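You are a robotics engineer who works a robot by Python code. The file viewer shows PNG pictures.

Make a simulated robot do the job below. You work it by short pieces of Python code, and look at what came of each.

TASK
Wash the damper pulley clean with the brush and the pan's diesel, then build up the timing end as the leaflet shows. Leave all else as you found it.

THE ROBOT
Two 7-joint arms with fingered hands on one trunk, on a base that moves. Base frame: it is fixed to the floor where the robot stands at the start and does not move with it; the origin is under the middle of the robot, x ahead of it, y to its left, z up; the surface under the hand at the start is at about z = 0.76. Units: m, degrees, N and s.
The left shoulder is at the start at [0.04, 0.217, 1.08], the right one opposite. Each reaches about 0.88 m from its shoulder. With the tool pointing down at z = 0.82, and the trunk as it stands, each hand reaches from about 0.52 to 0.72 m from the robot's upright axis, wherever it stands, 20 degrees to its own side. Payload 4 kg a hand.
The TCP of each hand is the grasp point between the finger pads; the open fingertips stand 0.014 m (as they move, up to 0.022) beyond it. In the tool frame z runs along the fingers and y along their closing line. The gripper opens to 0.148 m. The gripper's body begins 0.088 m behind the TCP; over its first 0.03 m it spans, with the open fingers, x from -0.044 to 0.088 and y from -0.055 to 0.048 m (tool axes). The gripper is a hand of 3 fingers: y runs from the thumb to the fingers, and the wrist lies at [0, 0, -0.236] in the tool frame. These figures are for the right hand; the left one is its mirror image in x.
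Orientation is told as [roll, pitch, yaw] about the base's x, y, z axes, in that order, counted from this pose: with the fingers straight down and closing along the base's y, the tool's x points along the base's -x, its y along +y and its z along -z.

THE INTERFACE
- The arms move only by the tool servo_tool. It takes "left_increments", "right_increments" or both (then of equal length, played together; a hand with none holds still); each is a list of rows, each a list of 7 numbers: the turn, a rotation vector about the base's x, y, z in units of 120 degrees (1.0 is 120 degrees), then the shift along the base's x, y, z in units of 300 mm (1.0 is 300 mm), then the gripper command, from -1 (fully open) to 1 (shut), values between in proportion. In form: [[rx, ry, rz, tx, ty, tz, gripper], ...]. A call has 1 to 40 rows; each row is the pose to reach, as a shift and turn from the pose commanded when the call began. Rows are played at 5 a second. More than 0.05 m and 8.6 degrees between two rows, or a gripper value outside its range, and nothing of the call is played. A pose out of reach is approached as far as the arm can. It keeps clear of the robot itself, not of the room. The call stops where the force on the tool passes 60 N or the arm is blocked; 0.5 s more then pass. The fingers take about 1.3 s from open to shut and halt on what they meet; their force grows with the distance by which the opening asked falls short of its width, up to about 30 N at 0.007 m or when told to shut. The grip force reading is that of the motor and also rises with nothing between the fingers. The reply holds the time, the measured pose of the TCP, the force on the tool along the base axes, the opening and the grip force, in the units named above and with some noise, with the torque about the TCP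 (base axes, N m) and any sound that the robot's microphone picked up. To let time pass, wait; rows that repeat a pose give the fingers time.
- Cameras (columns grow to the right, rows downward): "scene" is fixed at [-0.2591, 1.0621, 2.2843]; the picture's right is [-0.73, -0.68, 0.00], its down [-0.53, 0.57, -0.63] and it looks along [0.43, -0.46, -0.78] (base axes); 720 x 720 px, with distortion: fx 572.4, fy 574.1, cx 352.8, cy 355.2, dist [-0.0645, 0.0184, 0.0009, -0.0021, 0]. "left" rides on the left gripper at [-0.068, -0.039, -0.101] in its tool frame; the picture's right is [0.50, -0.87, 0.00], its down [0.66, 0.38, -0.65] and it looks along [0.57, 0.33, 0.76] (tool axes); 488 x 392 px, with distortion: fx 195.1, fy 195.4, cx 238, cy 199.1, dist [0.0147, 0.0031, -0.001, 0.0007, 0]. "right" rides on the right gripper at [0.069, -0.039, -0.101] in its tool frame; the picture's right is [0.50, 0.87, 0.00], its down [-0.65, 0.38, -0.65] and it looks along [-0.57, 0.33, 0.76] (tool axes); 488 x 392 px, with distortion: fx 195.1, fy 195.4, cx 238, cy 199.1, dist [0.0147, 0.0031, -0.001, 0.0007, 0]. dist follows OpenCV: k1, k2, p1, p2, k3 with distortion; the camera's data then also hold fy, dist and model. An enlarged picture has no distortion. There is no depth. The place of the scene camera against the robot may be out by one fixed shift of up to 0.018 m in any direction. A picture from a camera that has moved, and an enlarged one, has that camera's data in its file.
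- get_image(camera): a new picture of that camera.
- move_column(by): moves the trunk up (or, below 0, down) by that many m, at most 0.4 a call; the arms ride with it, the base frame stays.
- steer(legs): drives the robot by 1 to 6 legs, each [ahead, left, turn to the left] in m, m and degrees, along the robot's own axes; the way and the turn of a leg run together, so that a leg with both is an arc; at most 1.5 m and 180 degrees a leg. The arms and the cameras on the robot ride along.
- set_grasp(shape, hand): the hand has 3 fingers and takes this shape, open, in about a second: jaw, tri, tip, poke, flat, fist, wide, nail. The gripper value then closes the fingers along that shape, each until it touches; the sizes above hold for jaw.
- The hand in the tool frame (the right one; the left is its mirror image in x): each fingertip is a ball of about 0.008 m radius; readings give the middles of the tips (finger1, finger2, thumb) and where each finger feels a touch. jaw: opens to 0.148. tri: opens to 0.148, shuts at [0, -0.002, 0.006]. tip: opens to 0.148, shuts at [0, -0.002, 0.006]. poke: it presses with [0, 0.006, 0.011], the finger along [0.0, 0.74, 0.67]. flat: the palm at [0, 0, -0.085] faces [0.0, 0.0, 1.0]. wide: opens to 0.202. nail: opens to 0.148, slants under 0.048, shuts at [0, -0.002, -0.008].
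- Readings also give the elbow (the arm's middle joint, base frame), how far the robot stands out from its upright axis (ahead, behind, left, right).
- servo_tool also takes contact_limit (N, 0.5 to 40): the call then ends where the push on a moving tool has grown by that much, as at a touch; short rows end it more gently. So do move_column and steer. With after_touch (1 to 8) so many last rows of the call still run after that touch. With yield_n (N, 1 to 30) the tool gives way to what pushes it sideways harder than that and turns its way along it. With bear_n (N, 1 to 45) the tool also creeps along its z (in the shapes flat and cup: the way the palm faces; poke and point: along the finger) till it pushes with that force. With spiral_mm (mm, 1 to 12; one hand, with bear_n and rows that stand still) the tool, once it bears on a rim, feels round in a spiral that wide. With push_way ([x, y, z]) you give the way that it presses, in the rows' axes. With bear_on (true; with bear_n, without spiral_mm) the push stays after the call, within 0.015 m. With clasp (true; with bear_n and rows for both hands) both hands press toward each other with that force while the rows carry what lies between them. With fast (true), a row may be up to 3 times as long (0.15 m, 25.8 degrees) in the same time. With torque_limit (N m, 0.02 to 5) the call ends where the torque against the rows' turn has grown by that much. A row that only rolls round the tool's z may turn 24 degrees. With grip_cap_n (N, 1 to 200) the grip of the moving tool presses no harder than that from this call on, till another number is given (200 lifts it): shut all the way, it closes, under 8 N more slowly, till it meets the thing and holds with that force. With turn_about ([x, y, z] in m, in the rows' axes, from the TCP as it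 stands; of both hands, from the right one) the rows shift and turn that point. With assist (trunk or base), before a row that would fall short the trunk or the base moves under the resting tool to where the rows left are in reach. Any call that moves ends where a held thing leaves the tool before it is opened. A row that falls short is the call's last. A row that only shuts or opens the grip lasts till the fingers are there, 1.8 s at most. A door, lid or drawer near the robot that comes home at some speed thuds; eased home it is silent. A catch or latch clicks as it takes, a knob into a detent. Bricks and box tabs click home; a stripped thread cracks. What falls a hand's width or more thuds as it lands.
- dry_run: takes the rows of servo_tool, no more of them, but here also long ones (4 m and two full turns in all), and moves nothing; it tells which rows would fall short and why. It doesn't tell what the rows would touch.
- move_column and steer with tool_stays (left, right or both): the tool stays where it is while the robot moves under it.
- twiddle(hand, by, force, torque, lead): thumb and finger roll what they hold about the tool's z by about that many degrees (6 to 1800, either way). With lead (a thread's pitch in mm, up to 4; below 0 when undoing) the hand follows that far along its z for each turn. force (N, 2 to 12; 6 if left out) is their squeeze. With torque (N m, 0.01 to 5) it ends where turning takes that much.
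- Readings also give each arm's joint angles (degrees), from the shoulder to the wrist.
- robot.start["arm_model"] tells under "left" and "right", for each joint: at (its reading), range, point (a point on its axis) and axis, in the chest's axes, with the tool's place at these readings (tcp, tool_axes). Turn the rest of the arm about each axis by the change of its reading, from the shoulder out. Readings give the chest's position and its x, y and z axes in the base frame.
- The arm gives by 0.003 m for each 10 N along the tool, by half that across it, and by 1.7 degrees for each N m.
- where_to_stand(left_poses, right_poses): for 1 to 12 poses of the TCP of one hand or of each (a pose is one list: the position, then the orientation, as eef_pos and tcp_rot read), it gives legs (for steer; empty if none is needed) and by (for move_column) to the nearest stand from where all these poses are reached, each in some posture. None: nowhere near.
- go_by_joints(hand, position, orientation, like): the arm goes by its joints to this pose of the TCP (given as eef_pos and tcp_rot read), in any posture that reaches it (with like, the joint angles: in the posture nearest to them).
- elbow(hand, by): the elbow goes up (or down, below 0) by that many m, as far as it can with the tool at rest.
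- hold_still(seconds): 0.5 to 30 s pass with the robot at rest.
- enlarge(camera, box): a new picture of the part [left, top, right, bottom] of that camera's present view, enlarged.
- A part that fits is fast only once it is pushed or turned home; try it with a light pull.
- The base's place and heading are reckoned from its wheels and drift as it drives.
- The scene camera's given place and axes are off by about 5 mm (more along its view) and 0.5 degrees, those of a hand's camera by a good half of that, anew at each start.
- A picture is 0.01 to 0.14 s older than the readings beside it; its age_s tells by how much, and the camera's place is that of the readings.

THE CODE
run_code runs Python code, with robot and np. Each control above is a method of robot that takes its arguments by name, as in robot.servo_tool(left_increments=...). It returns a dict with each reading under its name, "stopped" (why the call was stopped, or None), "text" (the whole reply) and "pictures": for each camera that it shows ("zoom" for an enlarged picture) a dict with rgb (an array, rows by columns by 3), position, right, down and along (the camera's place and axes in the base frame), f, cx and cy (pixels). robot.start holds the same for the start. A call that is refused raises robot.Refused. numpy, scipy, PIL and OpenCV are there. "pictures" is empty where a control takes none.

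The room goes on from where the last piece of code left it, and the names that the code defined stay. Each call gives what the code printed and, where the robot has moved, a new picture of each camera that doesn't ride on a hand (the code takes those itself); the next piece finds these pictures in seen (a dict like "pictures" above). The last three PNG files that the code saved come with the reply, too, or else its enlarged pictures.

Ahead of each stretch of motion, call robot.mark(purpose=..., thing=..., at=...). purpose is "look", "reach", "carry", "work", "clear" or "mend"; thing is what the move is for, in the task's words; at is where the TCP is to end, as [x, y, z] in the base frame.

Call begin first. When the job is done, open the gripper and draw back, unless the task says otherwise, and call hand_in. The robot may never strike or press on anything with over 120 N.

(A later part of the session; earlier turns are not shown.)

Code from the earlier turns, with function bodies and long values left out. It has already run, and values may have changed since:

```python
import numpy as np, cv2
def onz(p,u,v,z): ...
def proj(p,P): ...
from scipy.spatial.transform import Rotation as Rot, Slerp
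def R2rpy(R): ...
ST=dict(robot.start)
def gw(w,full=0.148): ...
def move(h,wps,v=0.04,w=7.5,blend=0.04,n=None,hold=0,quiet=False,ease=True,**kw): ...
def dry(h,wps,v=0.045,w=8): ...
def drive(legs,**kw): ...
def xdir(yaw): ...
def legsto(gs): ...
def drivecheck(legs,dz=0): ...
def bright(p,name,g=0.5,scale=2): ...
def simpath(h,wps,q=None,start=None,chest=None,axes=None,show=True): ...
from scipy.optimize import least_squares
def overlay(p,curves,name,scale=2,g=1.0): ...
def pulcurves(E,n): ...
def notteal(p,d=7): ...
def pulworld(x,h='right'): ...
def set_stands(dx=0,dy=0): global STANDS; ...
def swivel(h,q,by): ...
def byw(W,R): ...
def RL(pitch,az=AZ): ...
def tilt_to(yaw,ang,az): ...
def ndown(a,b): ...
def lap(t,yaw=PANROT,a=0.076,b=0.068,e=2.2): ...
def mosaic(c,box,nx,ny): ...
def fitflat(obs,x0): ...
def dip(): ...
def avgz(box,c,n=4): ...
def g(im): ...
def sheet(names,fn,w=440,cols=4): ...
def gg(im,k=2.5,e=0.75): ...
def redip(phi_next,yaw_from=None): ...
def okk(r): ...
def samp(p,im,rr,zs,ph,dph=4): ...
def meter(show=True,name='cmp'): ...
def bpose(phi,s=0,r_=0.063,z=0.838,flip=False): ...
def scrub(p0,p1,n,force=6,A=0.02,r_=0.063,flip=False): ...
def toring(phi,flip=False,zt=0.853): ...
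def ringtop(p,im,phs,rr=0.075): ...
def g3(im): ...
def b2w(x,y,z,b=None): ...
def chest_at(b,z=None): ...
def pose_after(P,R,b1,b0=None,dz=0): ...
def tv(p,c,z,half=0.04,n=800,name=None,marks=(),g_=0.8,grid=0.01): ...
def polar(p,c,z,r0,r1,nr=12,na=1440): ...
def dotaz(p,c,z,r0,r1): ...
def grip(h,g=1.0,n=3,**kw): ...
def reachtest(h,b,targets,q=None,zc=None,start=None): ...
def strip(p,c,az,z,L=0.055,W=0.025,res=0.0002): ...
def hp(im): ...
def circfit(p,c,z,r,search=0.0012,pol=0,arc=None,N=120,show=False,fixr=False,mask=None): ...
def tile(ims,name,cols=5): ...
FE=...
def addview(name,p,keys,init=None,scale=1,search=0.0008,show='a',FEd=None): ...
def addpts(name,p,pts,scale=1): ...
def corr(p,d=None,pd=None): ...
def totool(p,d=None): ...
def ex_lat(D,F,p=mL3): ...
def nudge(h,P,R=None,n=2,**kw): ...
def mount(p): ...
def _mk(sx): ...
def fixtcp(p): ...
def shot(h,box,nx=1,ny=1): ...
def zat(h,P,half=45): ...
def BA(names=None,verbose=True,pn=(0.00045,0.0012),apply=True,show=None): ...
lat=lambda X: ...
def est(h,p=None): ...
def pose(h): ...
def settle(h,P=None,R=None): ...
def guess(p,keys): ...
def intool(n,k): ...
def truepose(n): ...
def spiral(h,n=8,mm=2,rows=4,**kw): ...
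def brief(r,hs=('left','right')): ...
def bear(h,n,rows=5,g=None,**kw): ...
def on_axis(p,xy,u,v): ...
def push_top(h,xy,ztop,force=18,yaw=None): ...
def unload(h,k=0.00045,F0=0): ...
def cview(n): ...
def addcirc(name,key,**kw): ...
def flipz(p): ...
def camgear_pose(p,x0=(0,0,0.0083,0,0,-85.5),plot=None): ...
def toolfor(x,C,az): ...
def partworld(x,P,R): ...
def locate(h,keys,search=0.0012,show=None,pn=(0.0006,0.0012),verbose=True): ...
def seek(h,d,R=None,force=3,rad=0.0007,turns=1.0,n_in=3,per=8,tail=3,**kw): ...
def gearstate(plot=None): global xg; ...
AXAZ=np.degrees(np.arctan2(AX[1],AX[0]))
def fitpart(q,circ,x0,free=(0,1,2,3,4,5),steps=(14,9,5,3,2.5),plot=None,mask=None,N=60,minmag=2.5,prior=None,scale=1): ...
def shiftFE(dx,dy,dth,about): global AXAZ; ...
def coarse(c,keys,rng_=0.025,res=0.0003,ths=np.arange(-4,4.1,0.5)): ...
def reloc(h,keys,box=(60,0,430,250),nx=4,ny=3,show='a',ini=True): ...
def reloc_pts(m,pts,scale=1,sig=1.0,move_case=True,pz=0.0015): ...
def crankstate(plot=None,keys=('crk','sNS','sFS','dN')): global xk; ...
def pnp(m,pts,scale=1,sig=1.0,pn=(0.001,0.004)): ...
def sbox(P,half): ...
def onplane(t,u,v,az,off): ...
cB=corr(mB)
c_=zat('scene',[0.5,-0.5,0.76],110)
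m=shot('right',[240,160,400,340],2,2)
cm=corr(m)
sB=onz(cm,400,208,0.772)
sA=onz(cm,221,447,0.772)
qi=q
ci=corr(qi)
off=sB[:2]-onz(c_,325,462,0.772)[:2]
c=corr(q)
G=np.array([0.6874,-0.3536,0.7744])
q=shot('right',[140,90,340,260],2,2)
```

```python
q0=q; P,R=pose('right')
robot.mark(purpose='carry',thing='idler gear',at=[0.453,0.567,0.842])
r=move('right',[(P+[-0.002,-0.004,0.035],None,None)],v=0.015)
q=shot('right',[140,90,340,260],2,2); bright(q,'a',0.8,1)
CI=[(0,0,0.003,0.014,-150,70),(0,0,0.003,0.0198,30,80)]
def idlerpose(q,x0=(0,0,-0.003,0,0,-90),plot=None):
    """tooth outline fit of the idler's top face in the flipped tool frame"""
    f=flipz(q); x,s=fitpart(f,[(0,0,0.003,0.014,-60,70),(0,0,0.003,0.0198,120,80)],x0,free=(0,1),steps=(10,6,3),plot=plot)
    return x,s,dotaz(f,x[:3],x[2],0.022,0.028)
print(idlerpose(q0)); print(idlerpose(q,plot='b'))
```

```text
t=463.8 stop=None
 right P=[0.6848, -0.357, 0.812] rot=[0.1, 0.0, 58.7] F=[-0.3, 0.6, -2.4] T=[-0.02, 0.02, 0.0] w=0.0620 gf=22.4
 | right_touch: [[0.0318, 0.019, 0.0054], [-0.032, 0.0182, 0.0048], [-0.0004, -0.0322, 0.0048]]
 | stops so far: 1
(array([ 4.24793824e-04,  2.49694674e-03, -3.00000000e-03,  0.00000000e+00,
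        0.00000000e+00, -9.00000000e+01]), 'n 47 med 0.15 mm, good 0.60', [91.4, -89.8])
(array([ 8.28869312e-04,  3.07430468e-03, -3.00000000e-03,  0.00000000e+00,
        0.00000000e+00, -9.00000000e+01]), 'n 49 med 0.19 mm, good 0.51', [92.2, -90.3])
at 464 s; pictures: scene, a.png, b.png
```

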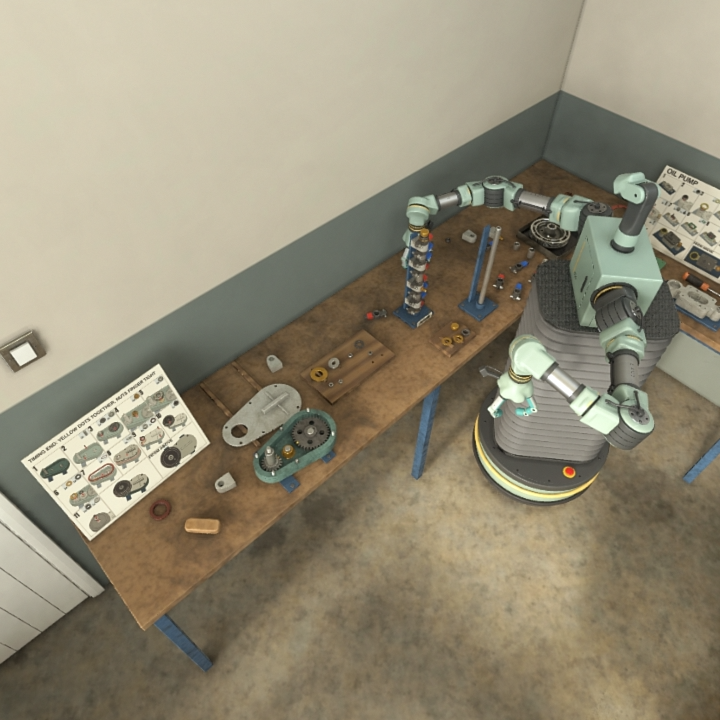

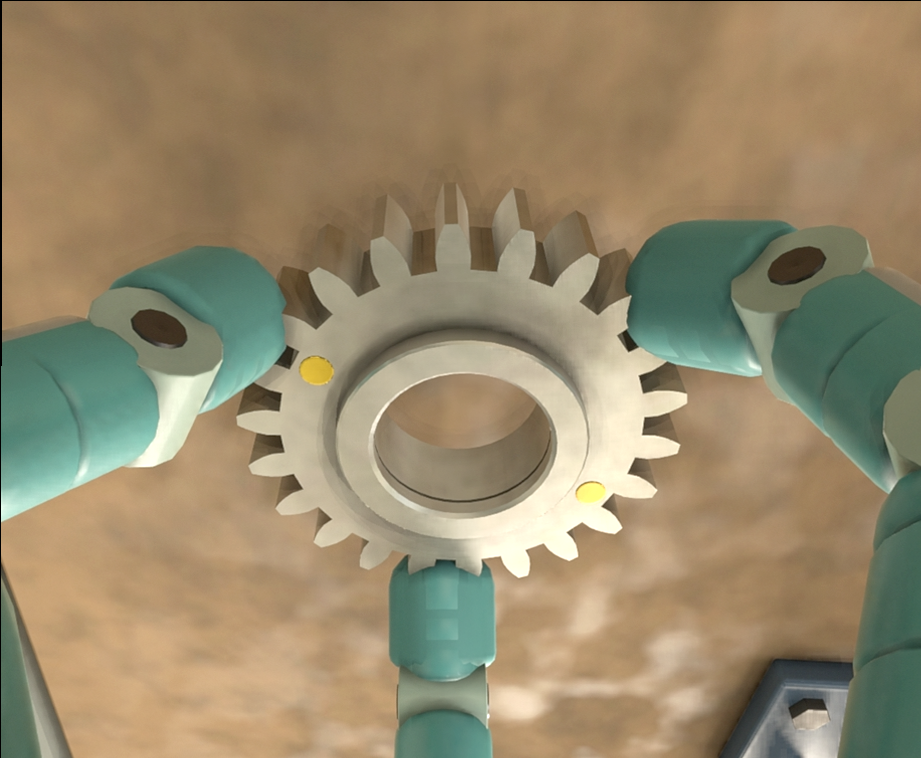

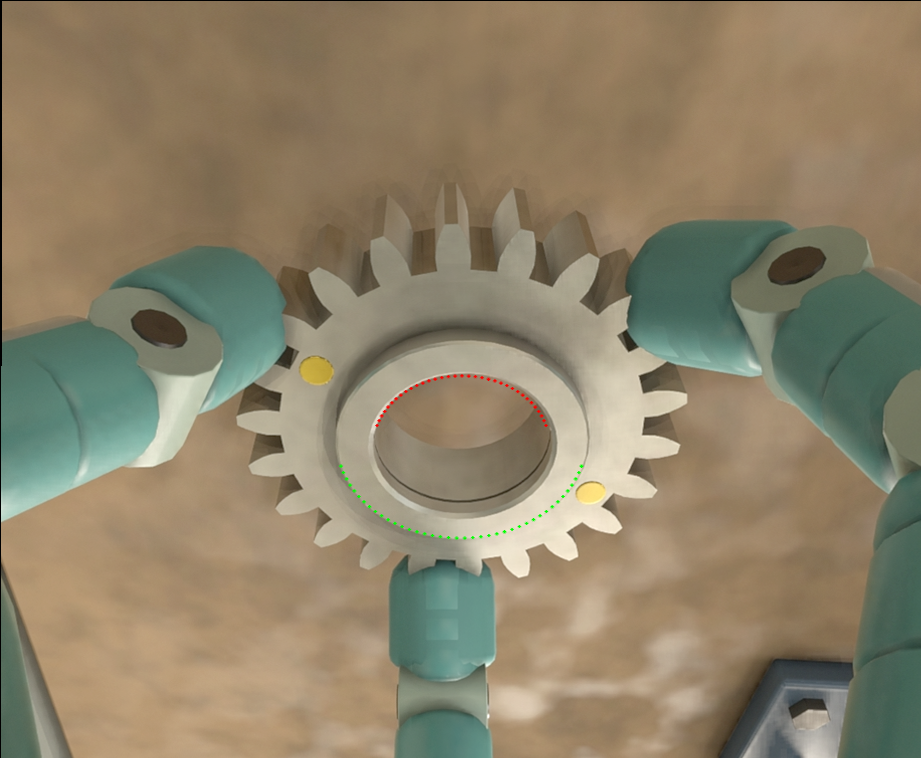

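```python
b=ST['robot x, y, heading']
r=move('right',[([0.63,-0.45,0.90],[0,0,48],None),(b2w(0.29,-0.45,0.94),[0,0,b[2]-5],None)],v=0.04,blend=0.04)
legs=legsto([(-0.105,-0.17,0),(-0.02,0.50,0)]); print(legs); drivecheck(legs)
```

```text
t=467.0 stop=None
 right P=[0.4815, -0.6351, 0.9401] rot=[0.1, 0.1, 27.7] F=[-0.2, -0.5, -3.1] T=[-0.01, -0.04, 0.01] w=0.0608 gf=22.2
 | right_touch: [[0.0323, 0.0205, 0.0057], [-0.032, 0.0201, 0.0063], [0.0, -0.0312, 0.005]]
 | stops so far: 1
[[-0.02540744085862511, 0.2679973393749329, -33.1], [0.08499999999999999, 0.67, 0.0]]
left (0.4, [0.3, 0.24, 1.09], (np.float64(0.5411243507931254), np.float64(-0.18153581383631323)), [-0.11, -0.17, -0.0])
right (0.099, [0.21, -0.35, 1.09], (np.float64(0.3791243507931254), np.float64(-0.37153581383631323)), [-0.07, 0.1, -0.0])
end [-0.02  0.5  -0.  ]
at 467 s; pictures: scene
```

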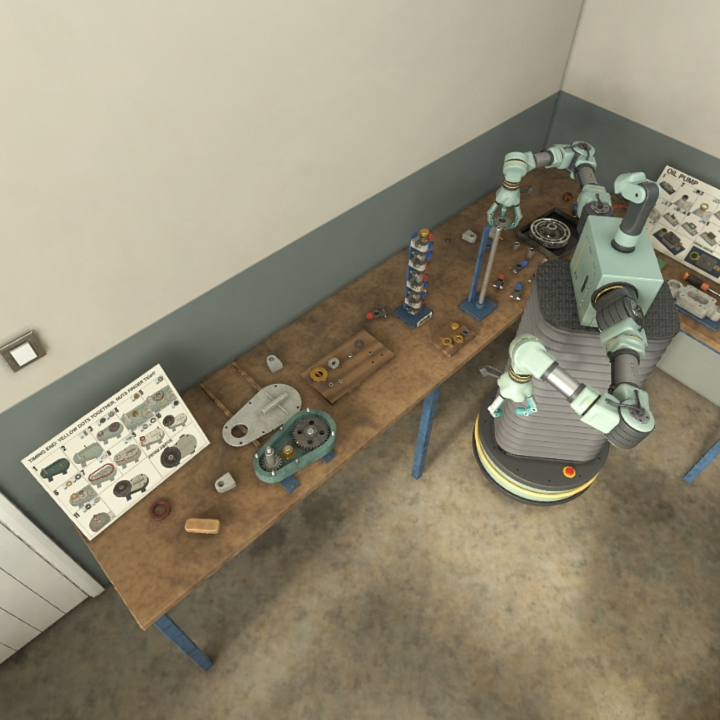

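```python
q=shot('right',[140,90,340,260],2,2); print(idlerpose(q,plot='b'), ST['right_fingertips'])
```

```text
(array([-2.41810164e-03, -9.16138933e-04, -3.00000000e-03,  0.00000000e+00,
        0.00000000e+00, -9.00000000e+01]), 'n 38 med 0.20 mm, good 0.50', [-81.3]) [[0.034, 0.0206, 0.0054], [-0.0347, 0.0197, 0.0059], [0.0002, -0.0337, 0.0046]]
at 467 s; pictures: b.png
```

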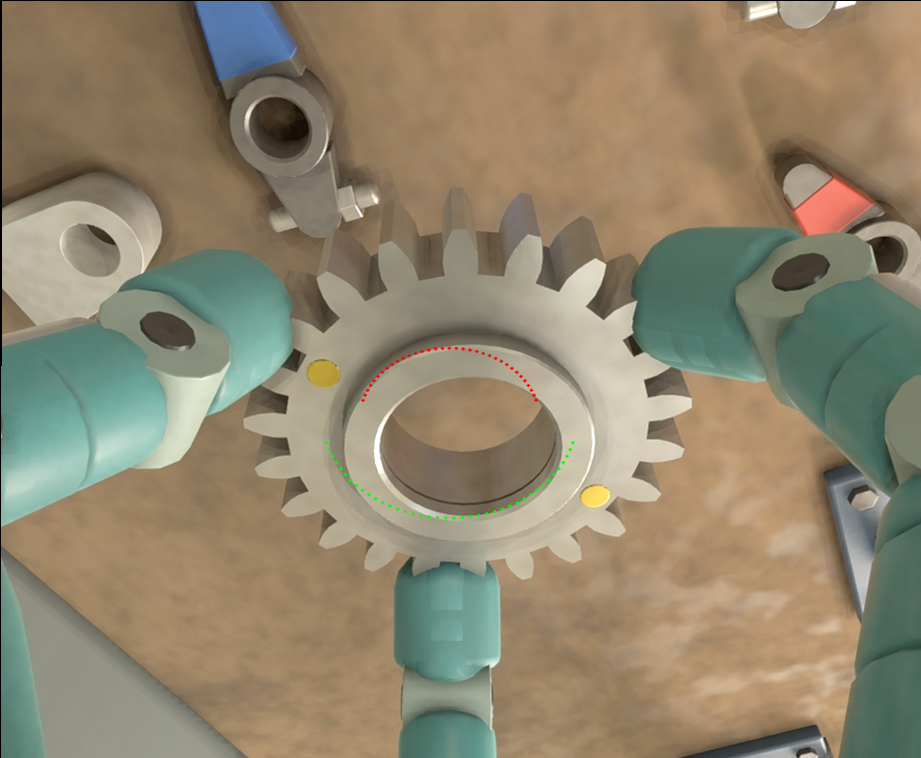

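```python
r=drive(legs)
q=shot('right',[140,90,340,260],2,2); bright(q,'b',0.8,1); m=shot('right',[0,0,488,392],1,1); bright(m,'a',0.8,2)
```

```text
t=472.7 stop=None
 left P=[0.2916, 0.92, 0.9806] rot=[-0.1, -0.1, 10.3] F=[0.2, 0.3, 0.5] T=[-0.01, -0.01, -0.02] w=0.0475 gf=0.0
 right P=[0.2592, 0.0337, 0.9393] rot=[-0.1, 0.0, -4.8] F=[-0.8, 0.6, -4.0] T=[-0.03, -0.04, 0.0] w=0.0599 gf=22.6
 | right_touch: [[0.0324, 0.0199, 0.0055], [-0.0323, 0.0207, 0.0061], [-0.0007, -0.0316, 0.0058]]
 | stops so far: 1
 base [-0.036, 0.4867, 0.6] chest [-0.0329, 0.484, 1.1423] out [0.429, 0.276, 0.648, 0.65]
at 473 s; pictures: scene, b.png, a.png
```

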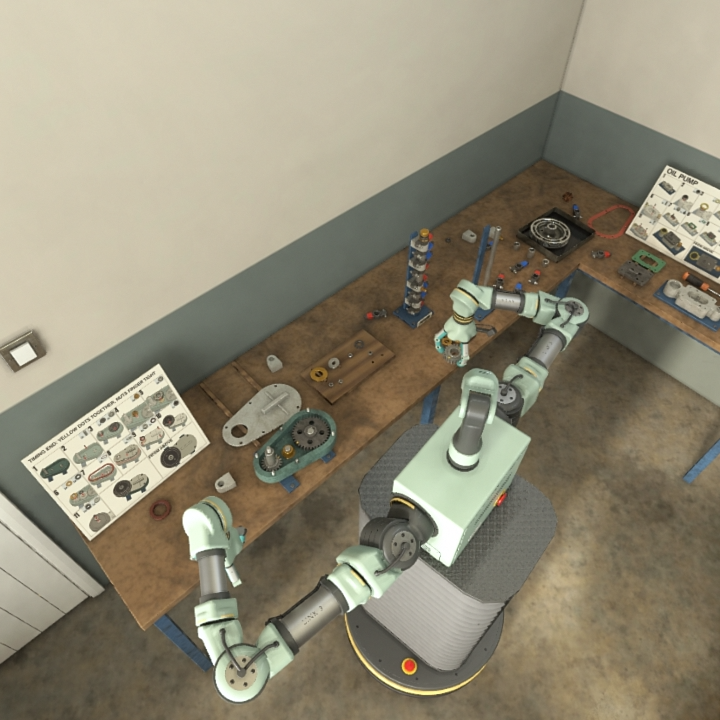

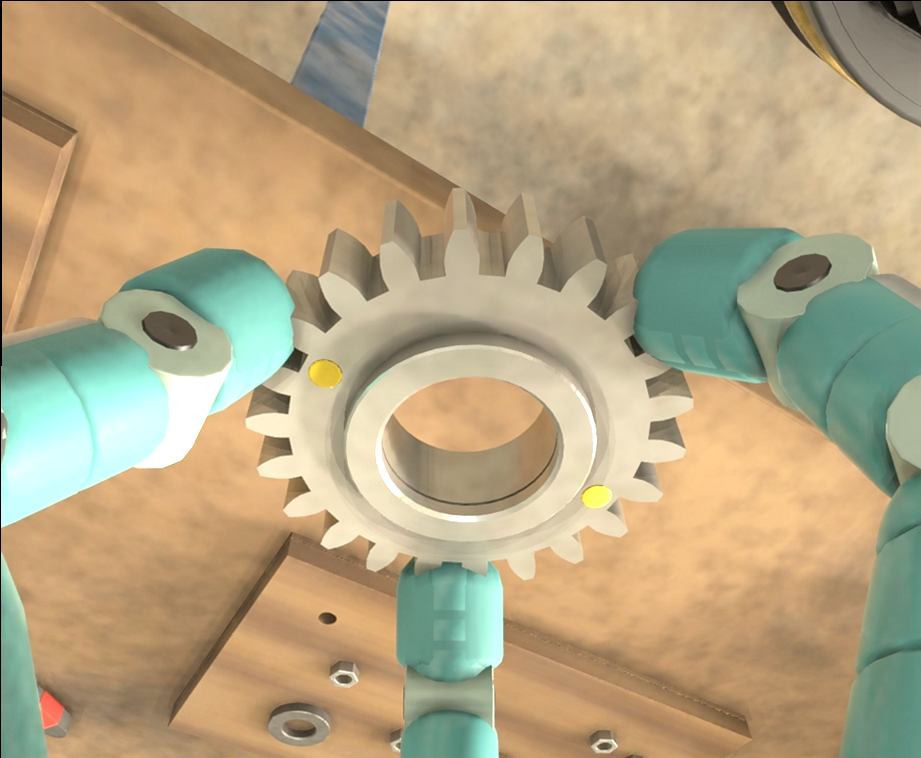

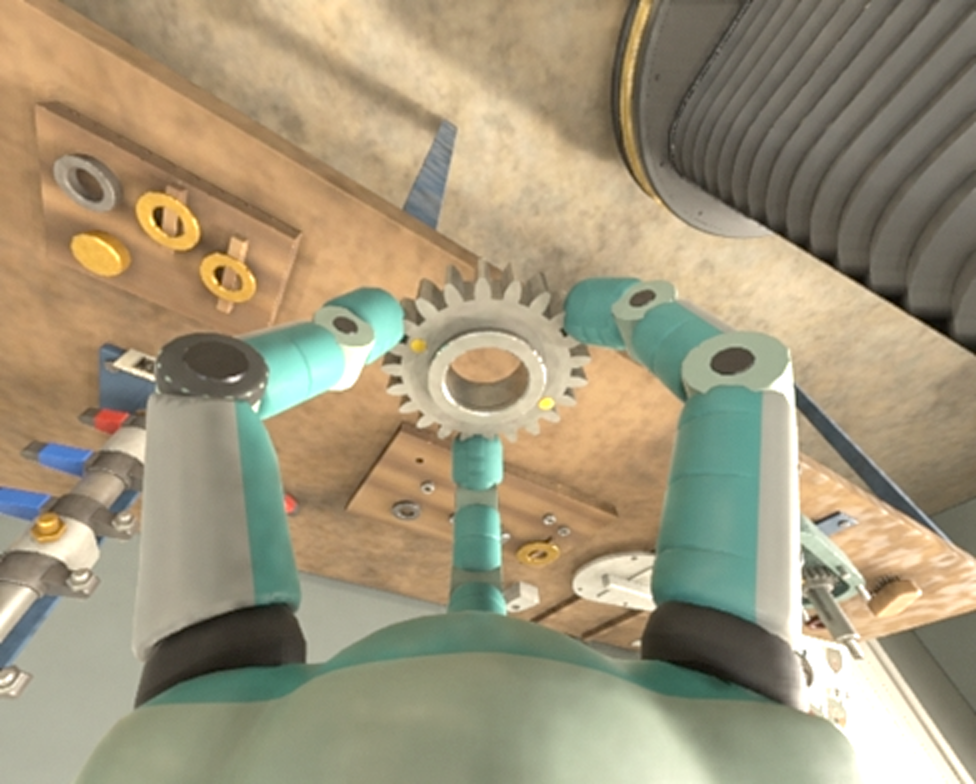

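```python
for k,(u,v),z in [('n1',(492,401),0.7835),('n4',(1203,745),0.7835),('thr',(450,597),0.782)]:
    X=onz(cB,u,v,z); print(k,X.round(4),np.round(FE[k],4))
for k in ['n1','n2','n3','n4','thr','bush']: FE[k][0]-=0.0054; FE[k][1]+=0.0005
FE0={k:list(v) for k,v in FE.items()}
c=corr(q); z=zat('right',[0.4583,0.6266,0.89],40); bright(z,'a',0.8,1)
print(onz(c,345,674,0.7835),FE['n1'],onz(c,604,741,0.7835),FE['n3'],onz(c,299,722,0.782),FE['thr'])
```

```text
n1 [0.5232 0.11   0.7835] [0.5284 0.1092 0.784  0.0042]
n4 [0.5326 0.2946 0.7835] [0.5371 0.2945 0.784  0.0042]
thr [0.5751 0.1045 0.782 ] [0.582  0.1048 0.782  0.015 ]
[0.52724024 0.10092657 0.7835    ] [np.float64(0.5229609351528437), np.float64(0.10973795134491701), np.float64(0.7839947939822499), 0.0042] [0.52338748 0.25166679 0.7835    ] [np.float64(0.5172090300188965), np.float64(0.2641105964338779), np.float64(0.7839947939822499), 0.0042] [0.58000535 0.09390329 0.782     ] [np.float64(0.5765606652164774), np.float64(0.10530908923767232), np.float64(0.7820000000000017), 0.015]
at 473 s; pictures: a.png
```

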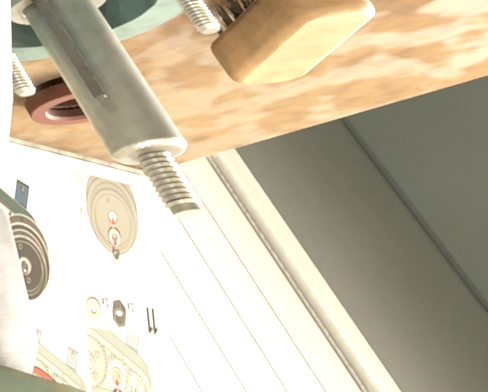

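```python
shiftFE(0.005,-0.011,0,[0.5,0.3]); I=np.array(FE['idl'][:3])
r=move('right',[([0.38,0.28,0.935],[0,0,-5],None),([I[0],I[1]-0.002,0.915],[0,0,-5],None)],v=0.045,blend=0.06)
m=reloc('right',['sFB','sNS','crk','sNB','sFS'],box=(40,0,430,260)); bright(m,'b',0.8,1); print(AXAZ,FE['idl'])
```

```text
t=476.8 stop=None
 right P=[0.4594, 0.5529, 0.9132] rot=[-0.1, 0.0, -4.8] F=[0.5, 0.0, -2.6] T=[-0.03, -0.03, -0.02] w=0.0601 gf=22.2
 | right_touch: [[0.0319, 0.0201, 0.0049], [-0.0315, 0.0202, 0.0048], [-0.0006, -0.0312, 0.0048]]
 | stops so far: 1
coarse [ 1.249   0.011   0.0053 -1.    ]
sNS no rim
sNB no rim
fine mm [0.22 0.83 0.13] deg [-0.36  0.35 -0.03] res px {'sFB': [-0.0, -0.2], 'crk': [-0.8, -0.4], 'sFS': [1.4, 0.9]}
83.44185640996258 [np.float64(0.46909073572717674), np.float64(0.5621624457817662), np.float64(0.8271903393996606), 0.0073]
at 477 s; pictures: scene, a.png, b.png
```

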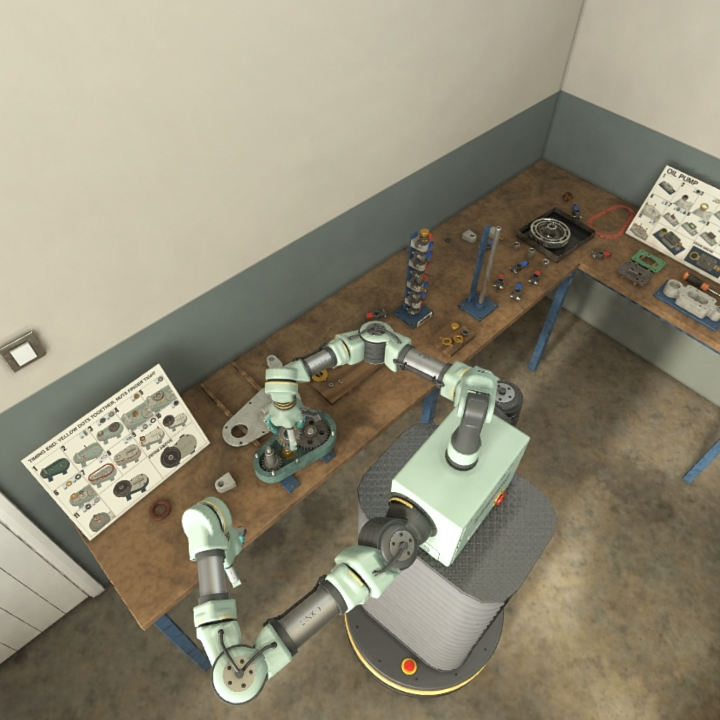

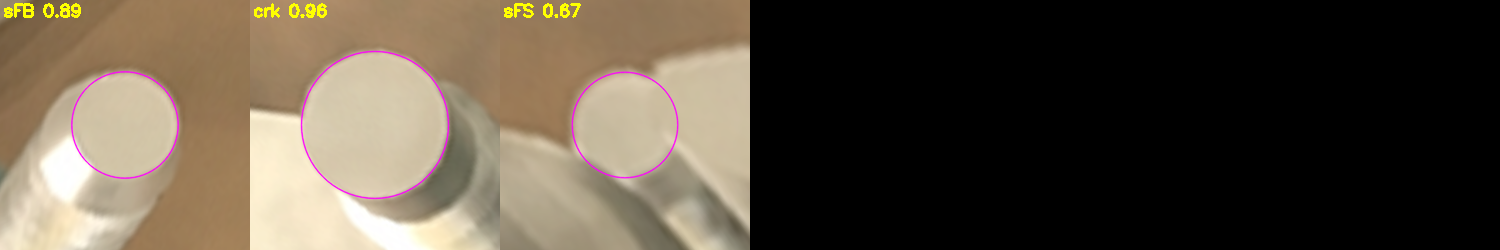

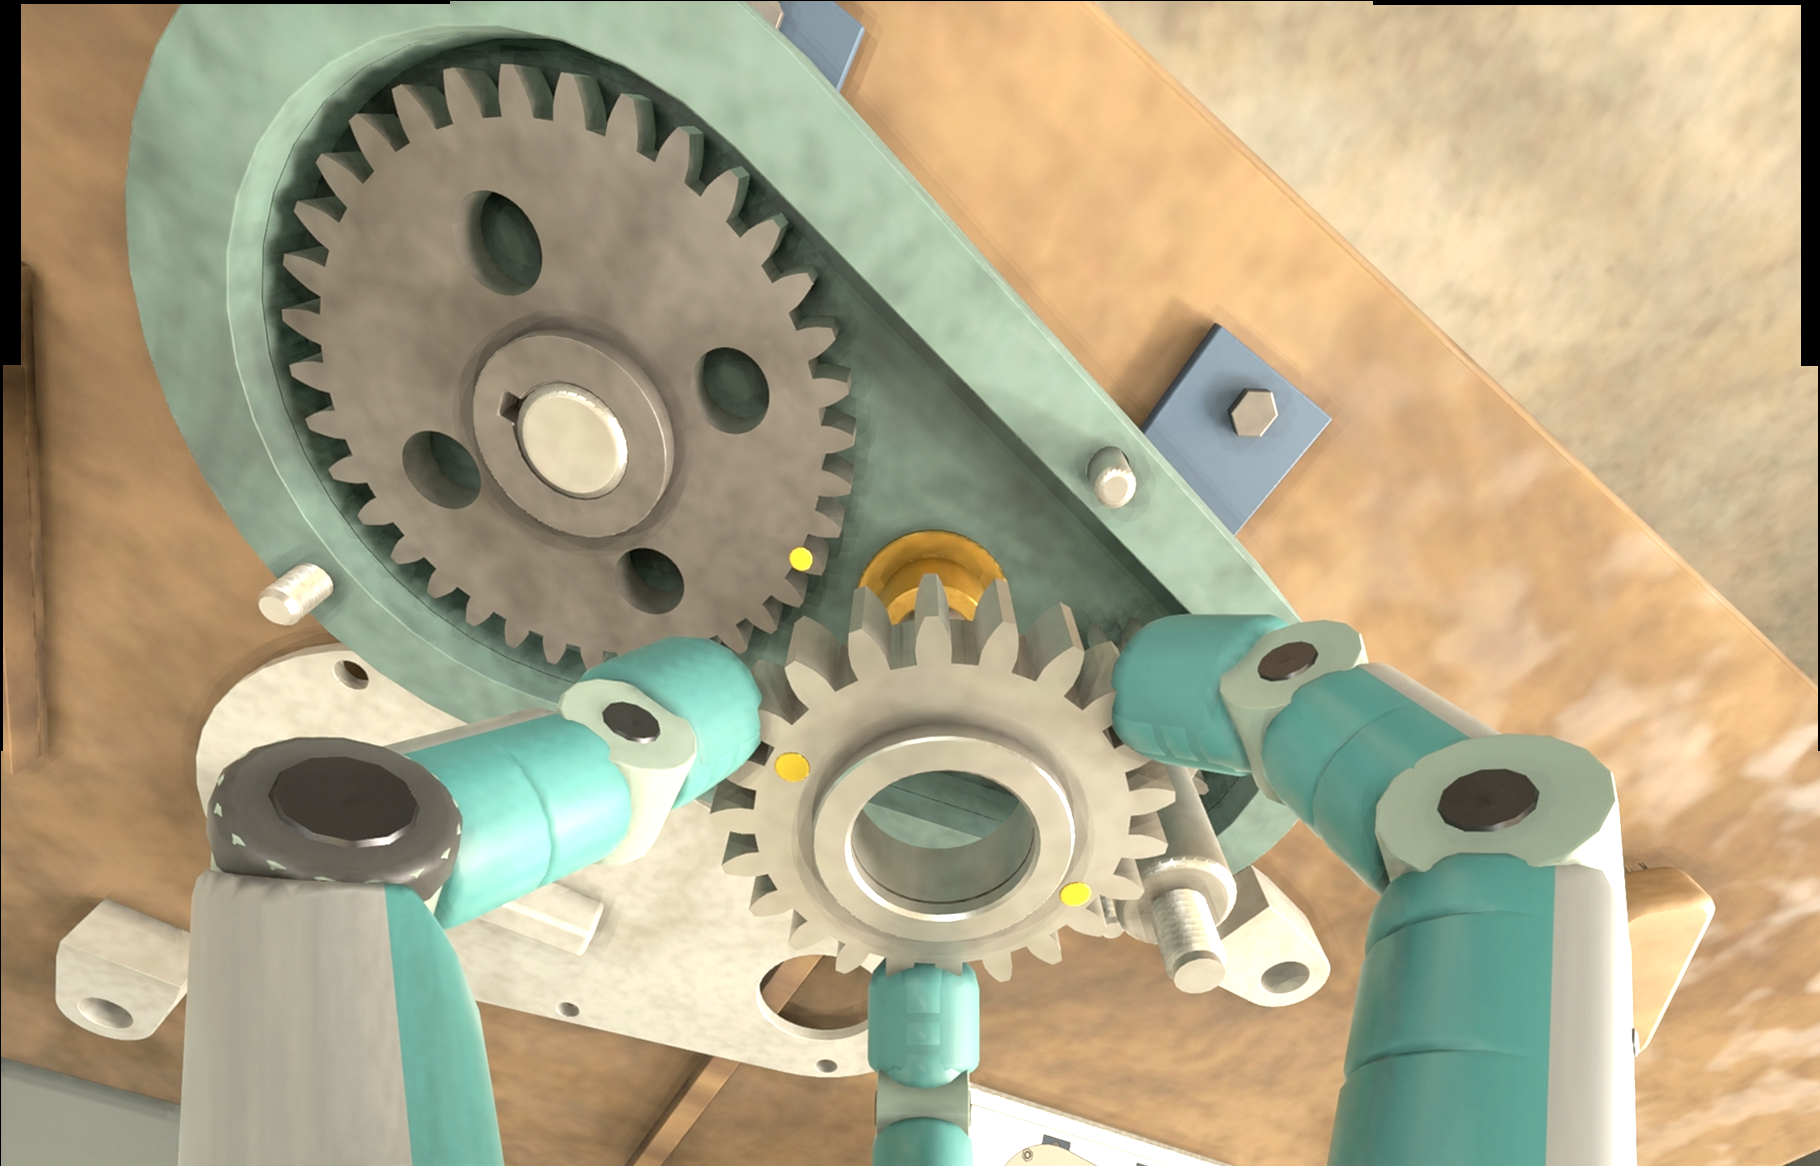

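```python
def fitcurve(q,A,Tn,x0,free=(0,1,2,3,4,5),steps=(8,5,3,2),plot=None,mask=None,minmag=3,prior=None,scale=1):
    """A: model points, Tn: their tangents (part frame); x = position, euler xyz"""
    mk=notteal(q,9) if mask is None else mask; x=np.array(x0,float); free=list(free); im=cv2.GaussianBlur(np.asarray(q['rgb']).astype(np.float32),(0,0),0.9)
    W=lambda x,A:x[:3]+A@Rot.from_euler('xyz',x[3:6],degrees=True).as_matrix().T
    for s in steps:
        uv=proj(q,W(x,A)); t=proj(q,W(x,A+1e-4*Tn))-uv; nr=np.c_[t[:,1],-t[:,0]]; nr/=np.linalg.norm(nr,axis=1)[:,None]; ss=np.arange(-s-1,s+1.01,0.25); K=[];E=[]
        for k,(u,v) in enumerate(uv):
            if not(s+4<u<im.shape[1]-s-4 and s+4<v<im.shape[0]-s-4) or not mk[int(v),int(u)]: continue
            pt=(uv[k]+ss[:,None]*nr[k]).astype(np.float32); pr=cv2.remap(im,pt[None,:,0].copy(),pt[None,:,1].copy(),cv2.INTER_LINEAR)[0]
            g_=np.linalg.norm(pr[4:]-pr[:-4],axis=1); i=np.argmax(g_*np.exp(-0.5*(ss[2:-2]/s)**2))
            if g_[i]>minmag and pr.sum(1).min()>0: K.append(k); E.append(uv[k]+ss[2:-2][i]*nr[k])
        E=np.array(E)
        def res(y,pr_=True):
            z_=x.copy(); z_[free]=y; e=((proj(q,W(z_,A[K]))-E)*nr[K]).sum(1)
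            return e if prior is None or not pr_ else np.r_[e,(z_-np.array(x0))/np.array(prior)]
        x[free]=least_squares(res,x[free],loss='cauchy',f_scale=0.8,x_scale=np.array([1e-3]*3+[1,1,1])[free]).x
    if plot: overlay(q,[W(x,A)],plot,scale=scale,g=0.7)
    e=np.abs(res(x[free],False)); return x,'n %d med %.2f px, good %.2f'%(len(K),np.median(e),(e<1).mean())
def poly_pts(Pts,z,step=0.0008,closed=True):
    Pts=np.array(Pts,float); A=[];T=[]
    for a,b in zip(Pts,np.roll(Pts,-1,0)) if closed else zip(Pts[:-1],Pts[1:]):
        L=np.linalg.norm(b-a); n=max(1,int(L/step))
        for t in (np.arange(n)+.5)/n: A.append([*(a+t*(b-a)),z]); T.append([*((b-a)/L),0])
    return np.array(A),np.array(T)
def arc_pts(c,r,z,a0=0,ha=180,n=60):
    an=np.radians(np.linspace(a0-ha,a0+ha,max(5,int(n*ha/180)),endpoint=ha<180)); return np.c_[c[0]+r*np.cos(an),c[1]+r*np.sin(an),z+0*an],np.c_[-np.sin(an),np.cos(an),0*an]
def cat(*L): return np.vstack([l[0] for l in L]),np.vstack([l[1] for l in L])
def gear_pts(N,rp,phase):
    prof=[(-0.0036,0.00205),(-0.0018,0.00215),(0.0,0.00195),(0.0014,0.00145),(0.0028,0.00078)]; Pts=[]
    for k in range(N):
        e=xdir(phase+360*k/N)[:2]; n=np.array([-e[1],e[0]])
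        Pts+=[(rp+d)*e-w*n for d,w in prof]+[(rp+d)*e+w*n for d,w in prof[::-1]]
    return poly_pts(Pts,0)
GI=gear_pts(22,0.033,180/22)
def dots3(f,uvs,z): return [onz(f,*u,z) for u in uvs]
f=flipz(m); d1,d2=onz(f,792,767,-0.003),onz(f,1075,894,-0.003); print(d1,d2,np.linalg.norm(d1-d2))
cen=(d1+d2)/2; az=np.degrees(np.arctan2(*(d1-d2)[[1,0]]))
q=shot('right',[170,120,310,232],2,2); f=flipz(q)
xi,s=fitcurve(f,*GI,[*cen,0,0,az],plot='a'); print(xi,s)
Pt,Rt=pose('right'); c=corr(m,pd=np.r_[Pt-m['tcp'][0],Rot.from_matrix(Rt@m['tcp'][1].T).as_rotvec()])
GC=gear_pts(36,0.054,0)
xc,s=fitcurve(c,*GC,[*FE['cam'][:2],0.8175,0,0,AXAZ],free=(0,1,5),plot='b',mask=np.ones(np.asarray(c['rgb']).shape[:2],bool)); print(xc,s,FE['cam'],AXAZ)
```

```text
[ 0.00064219 -0.02102118 -0.003     ] [ 0.00014389  0.02984532 -0.003     ] 0.05086894243027097
[ 1.11650355e-03  4.85347916e-03 -4.15632298e-03  2.97270623e-01
 -5.93167447e-01 -8.93484949e+01] n 302 med 0.36 px, good 0.69
[ 0.45936389  0.47548727  0.8175      0.          0.         83.30220302] n 600 med 1.14 px, good 0.44 [np.float64(0.4591543413929764), np.float64(0.47573173325644186), np.float64(0.8259212739396838), np.float64(0.008936190495682172)] 83.44185640996258
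at 477 s; pictures: a.png, b.png
```

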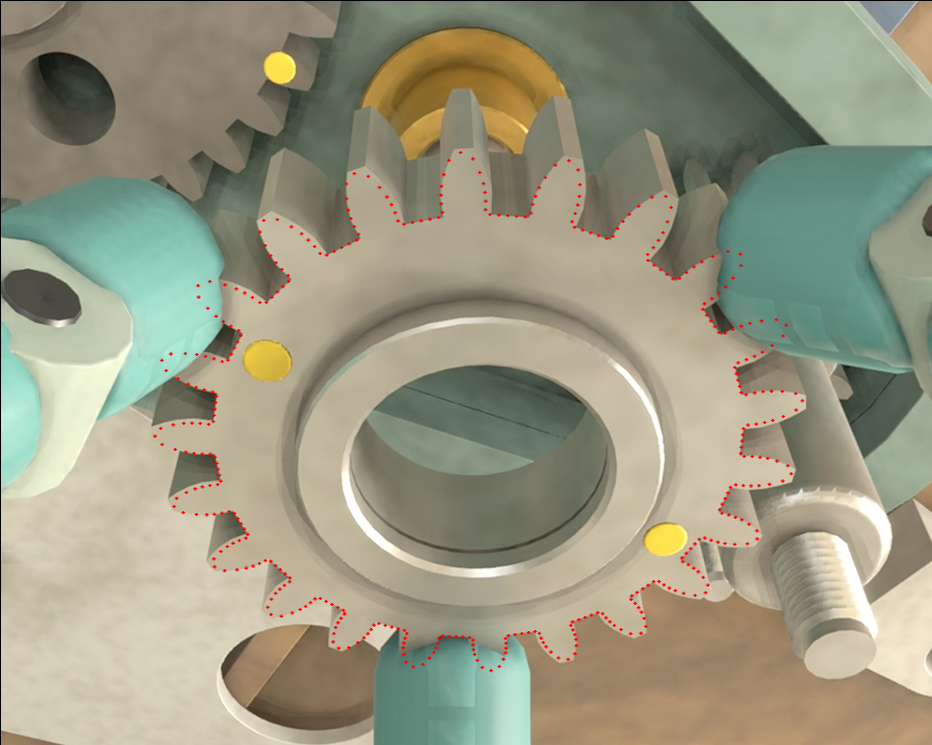

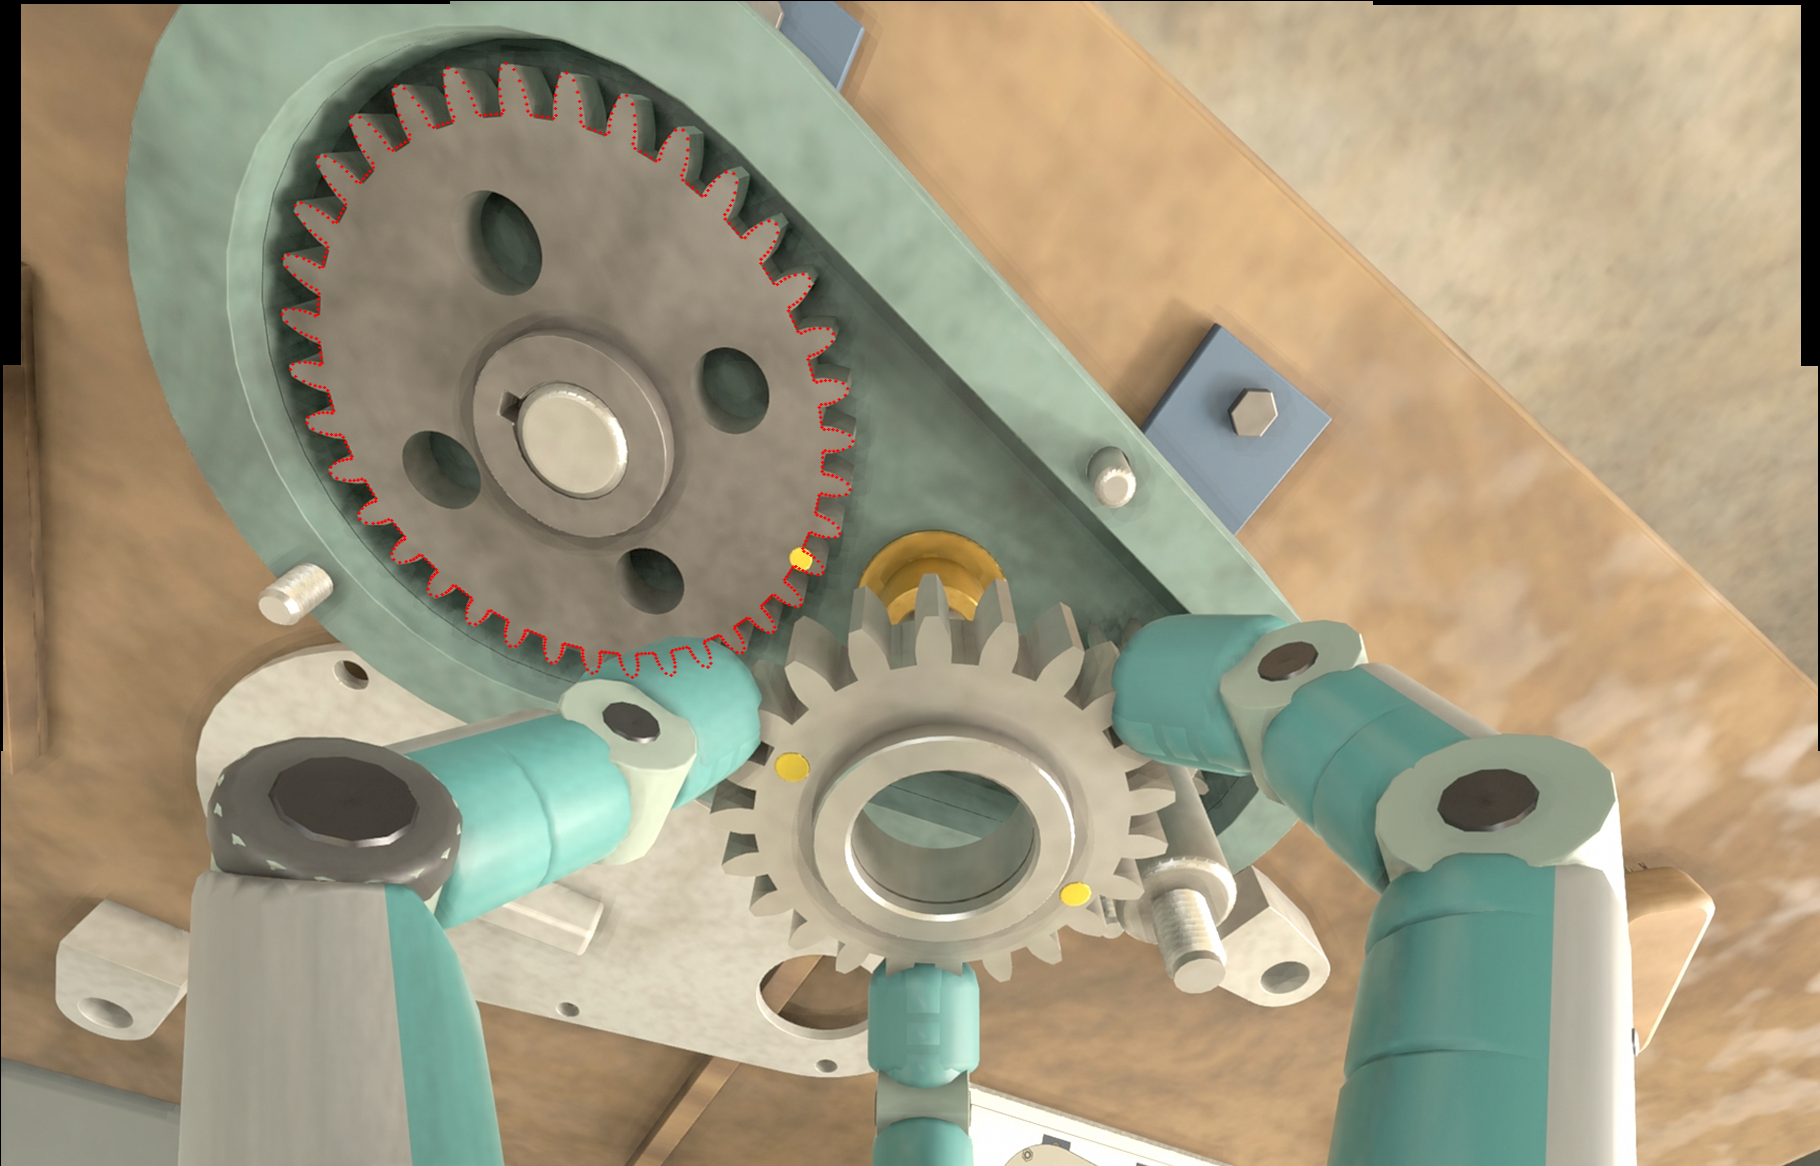

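```python
z=zat('scene',[0.457,0.60,0.817],22); bright(z,'a',0.8,1)
ones=np.ones((720,720),bool)
K0=np.array(FE0['crk'][:2])
cc,rr,qq=circfit(z,K0,0.901,0.005,0.004); print(cc,rr,qq)
```

```text
[0.46164404 0.6265833  0.901     ] 0.00768556301950902 0.18
at 477 s; pictures: a.png
```

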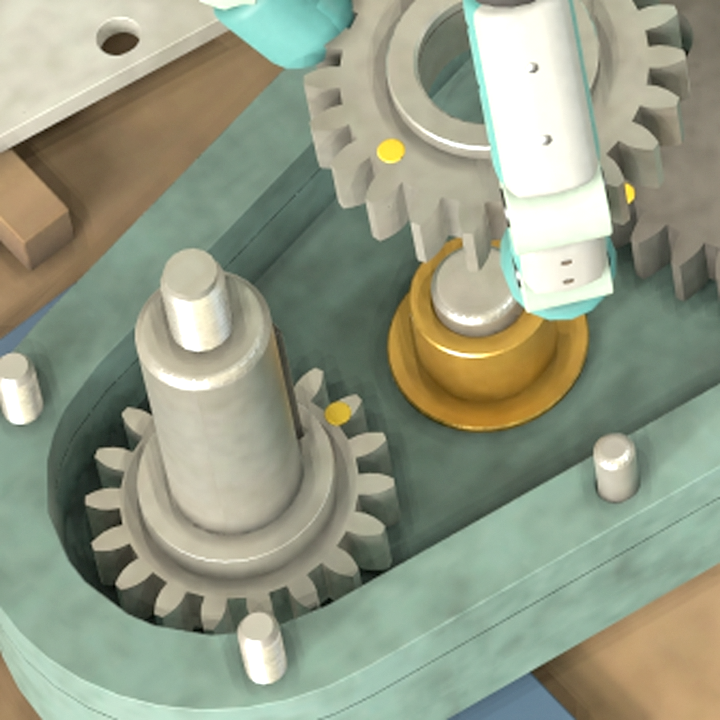

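```python
GK=gear_pts(18,0.027,0)
dk=onz(z,338,412,0.8175); kc=onz(z,191,272,0.901); bc=onz(z,475,289,0.8272); print(dk,kc,bc)
A,Tn=GK; an=np.degrees(np.arctan2(A[:,1],A[:,0])); keep=~((an>20)&(an<125))
xk,s=fitcurve(z,A[keep],Tn[keep],[*kc[:2],0.8175,0,0,-95.2],free=(0,1,5),plot='a',mask=ones,steps=(6,4,3,2)); print(xk,s)
b1=circfit(z,bc,0.8025,0.0197,0.002,arc=(130,70)); b2=circfit(z,bc,0.820,0.0137,0.0015,arc=(60,60)); print(b1,b2)
s1=onz(z,14,370,0.8436); s2=onz(z,260,629,0.8436); print(np.degrees(np.arctan2(*(s1-s2)[[1,0]]))-90, np.degrees(np.arctan2(*(bc-kc)[[1,0]])))
```

```text
[0.45105832 0.6110773  0.8175    ] [0.4525306  0.63540848 0.901     ] [0.4467065  0.57736966 0.8272    ]
[  0.4525233    0.63572973   0.8175       0.           0.
 -93.67039314] n 225 med 0.67 px, good 0.81
(array([0.44805674, 0.57549508, 0.8025    ]), np.float64(0.019577359740396875), 0.94) (array([0.44466997, 0.57143518, 0.82      ]), np.float64(0.019205896772941402), 0.46)
-93.80245435722247 -95.73035496425217
at 477 s; pictures: a.png
```

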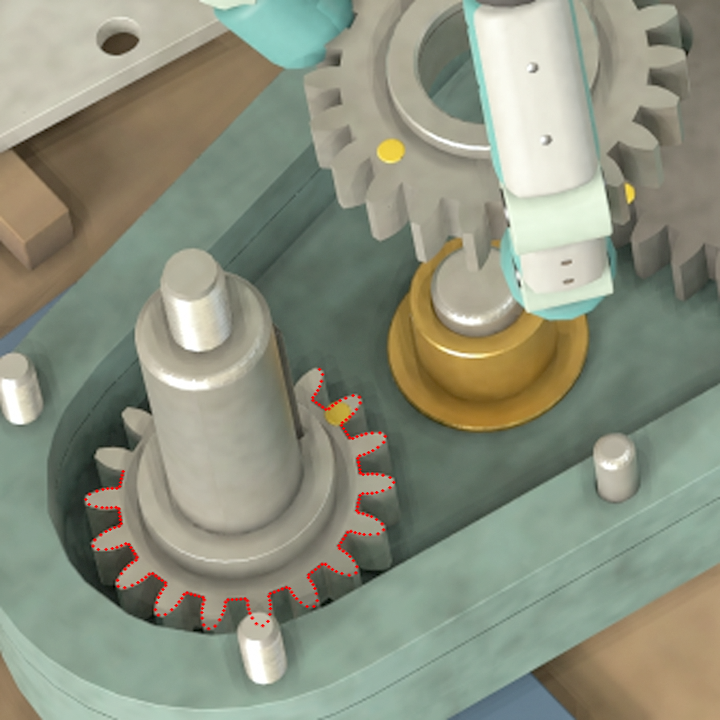

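```python
I=np.array(FE['idl'][:3]); T=np.array([I[0],I[1],0.8375]); Pg,Rg=toolfor(xi,T,AXAZ-180); print(Pg,R2rpy(Rg))
r=move('right',[(Pg+[0,0,0.055],Rg,None),(Pg,Rg,None)],v=0.018,blend=0.01)
Pt,Rt=locate('right',['sFB','sNS','crk','sNB'],show='a')
q=shot('right',[170,120,310,232],2,2); f=flipz(q); xi,s=fitcurve(f,*GI,xi); print(xi,s)
print(Pt,Pg,partworld(xi,Pt,Rt),T,AXAZ-180)
m=shot('right',[40,0,430,260],4,3); bright(m,'b',0.8,1)
```

```text
[0.46739024 0.55744254 0.84161201] [ 0.58974909  0.30399599 -7.20962293]
t=478.4 stop=None
 right P=[0.467, 0.5591, 0.8435] rot=[0.5, 0.2, -7.3] F=[-0.3, 0.3, -2.8] T=[0.01, 0.01, -0.02] w=0.0601 gf=22.0
 | right_touch: [[0.0318, 0.0202, 0.0059], [-0.032, 0.0193, 0.0052], [-0.0003, -0.031, 0.0048]]
 | stops so far: 1
   sFB [-1.3  0.9] r 0.0030 0.88
   sNS [1.2 0.3] r 0.0031 0.11
   crk [-0.5 -0.8] r 0.0056 0.22
sNB out of view
[ 1.12505496e-03  4.85790980e-03 -4.16194330e-03  3.44395076e-01
 -6.21021265e-01 -8.93440434e+01] n 300 med 0.32 px, good 0.70
[0.46734973 0.55889449 0.84369235] [0.46739024 0.55744254 0.84161201] (array([0.46907242, 0.56360607, 0.8395668 ]), array([ 5.93802050e-02, -1.23572009e-01, -9.67126938e+01])) [0.46909074 0.56216245 0.8375    ] -96.55814359003742
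at 478 s; pictures: scene, a.png, b.png
```

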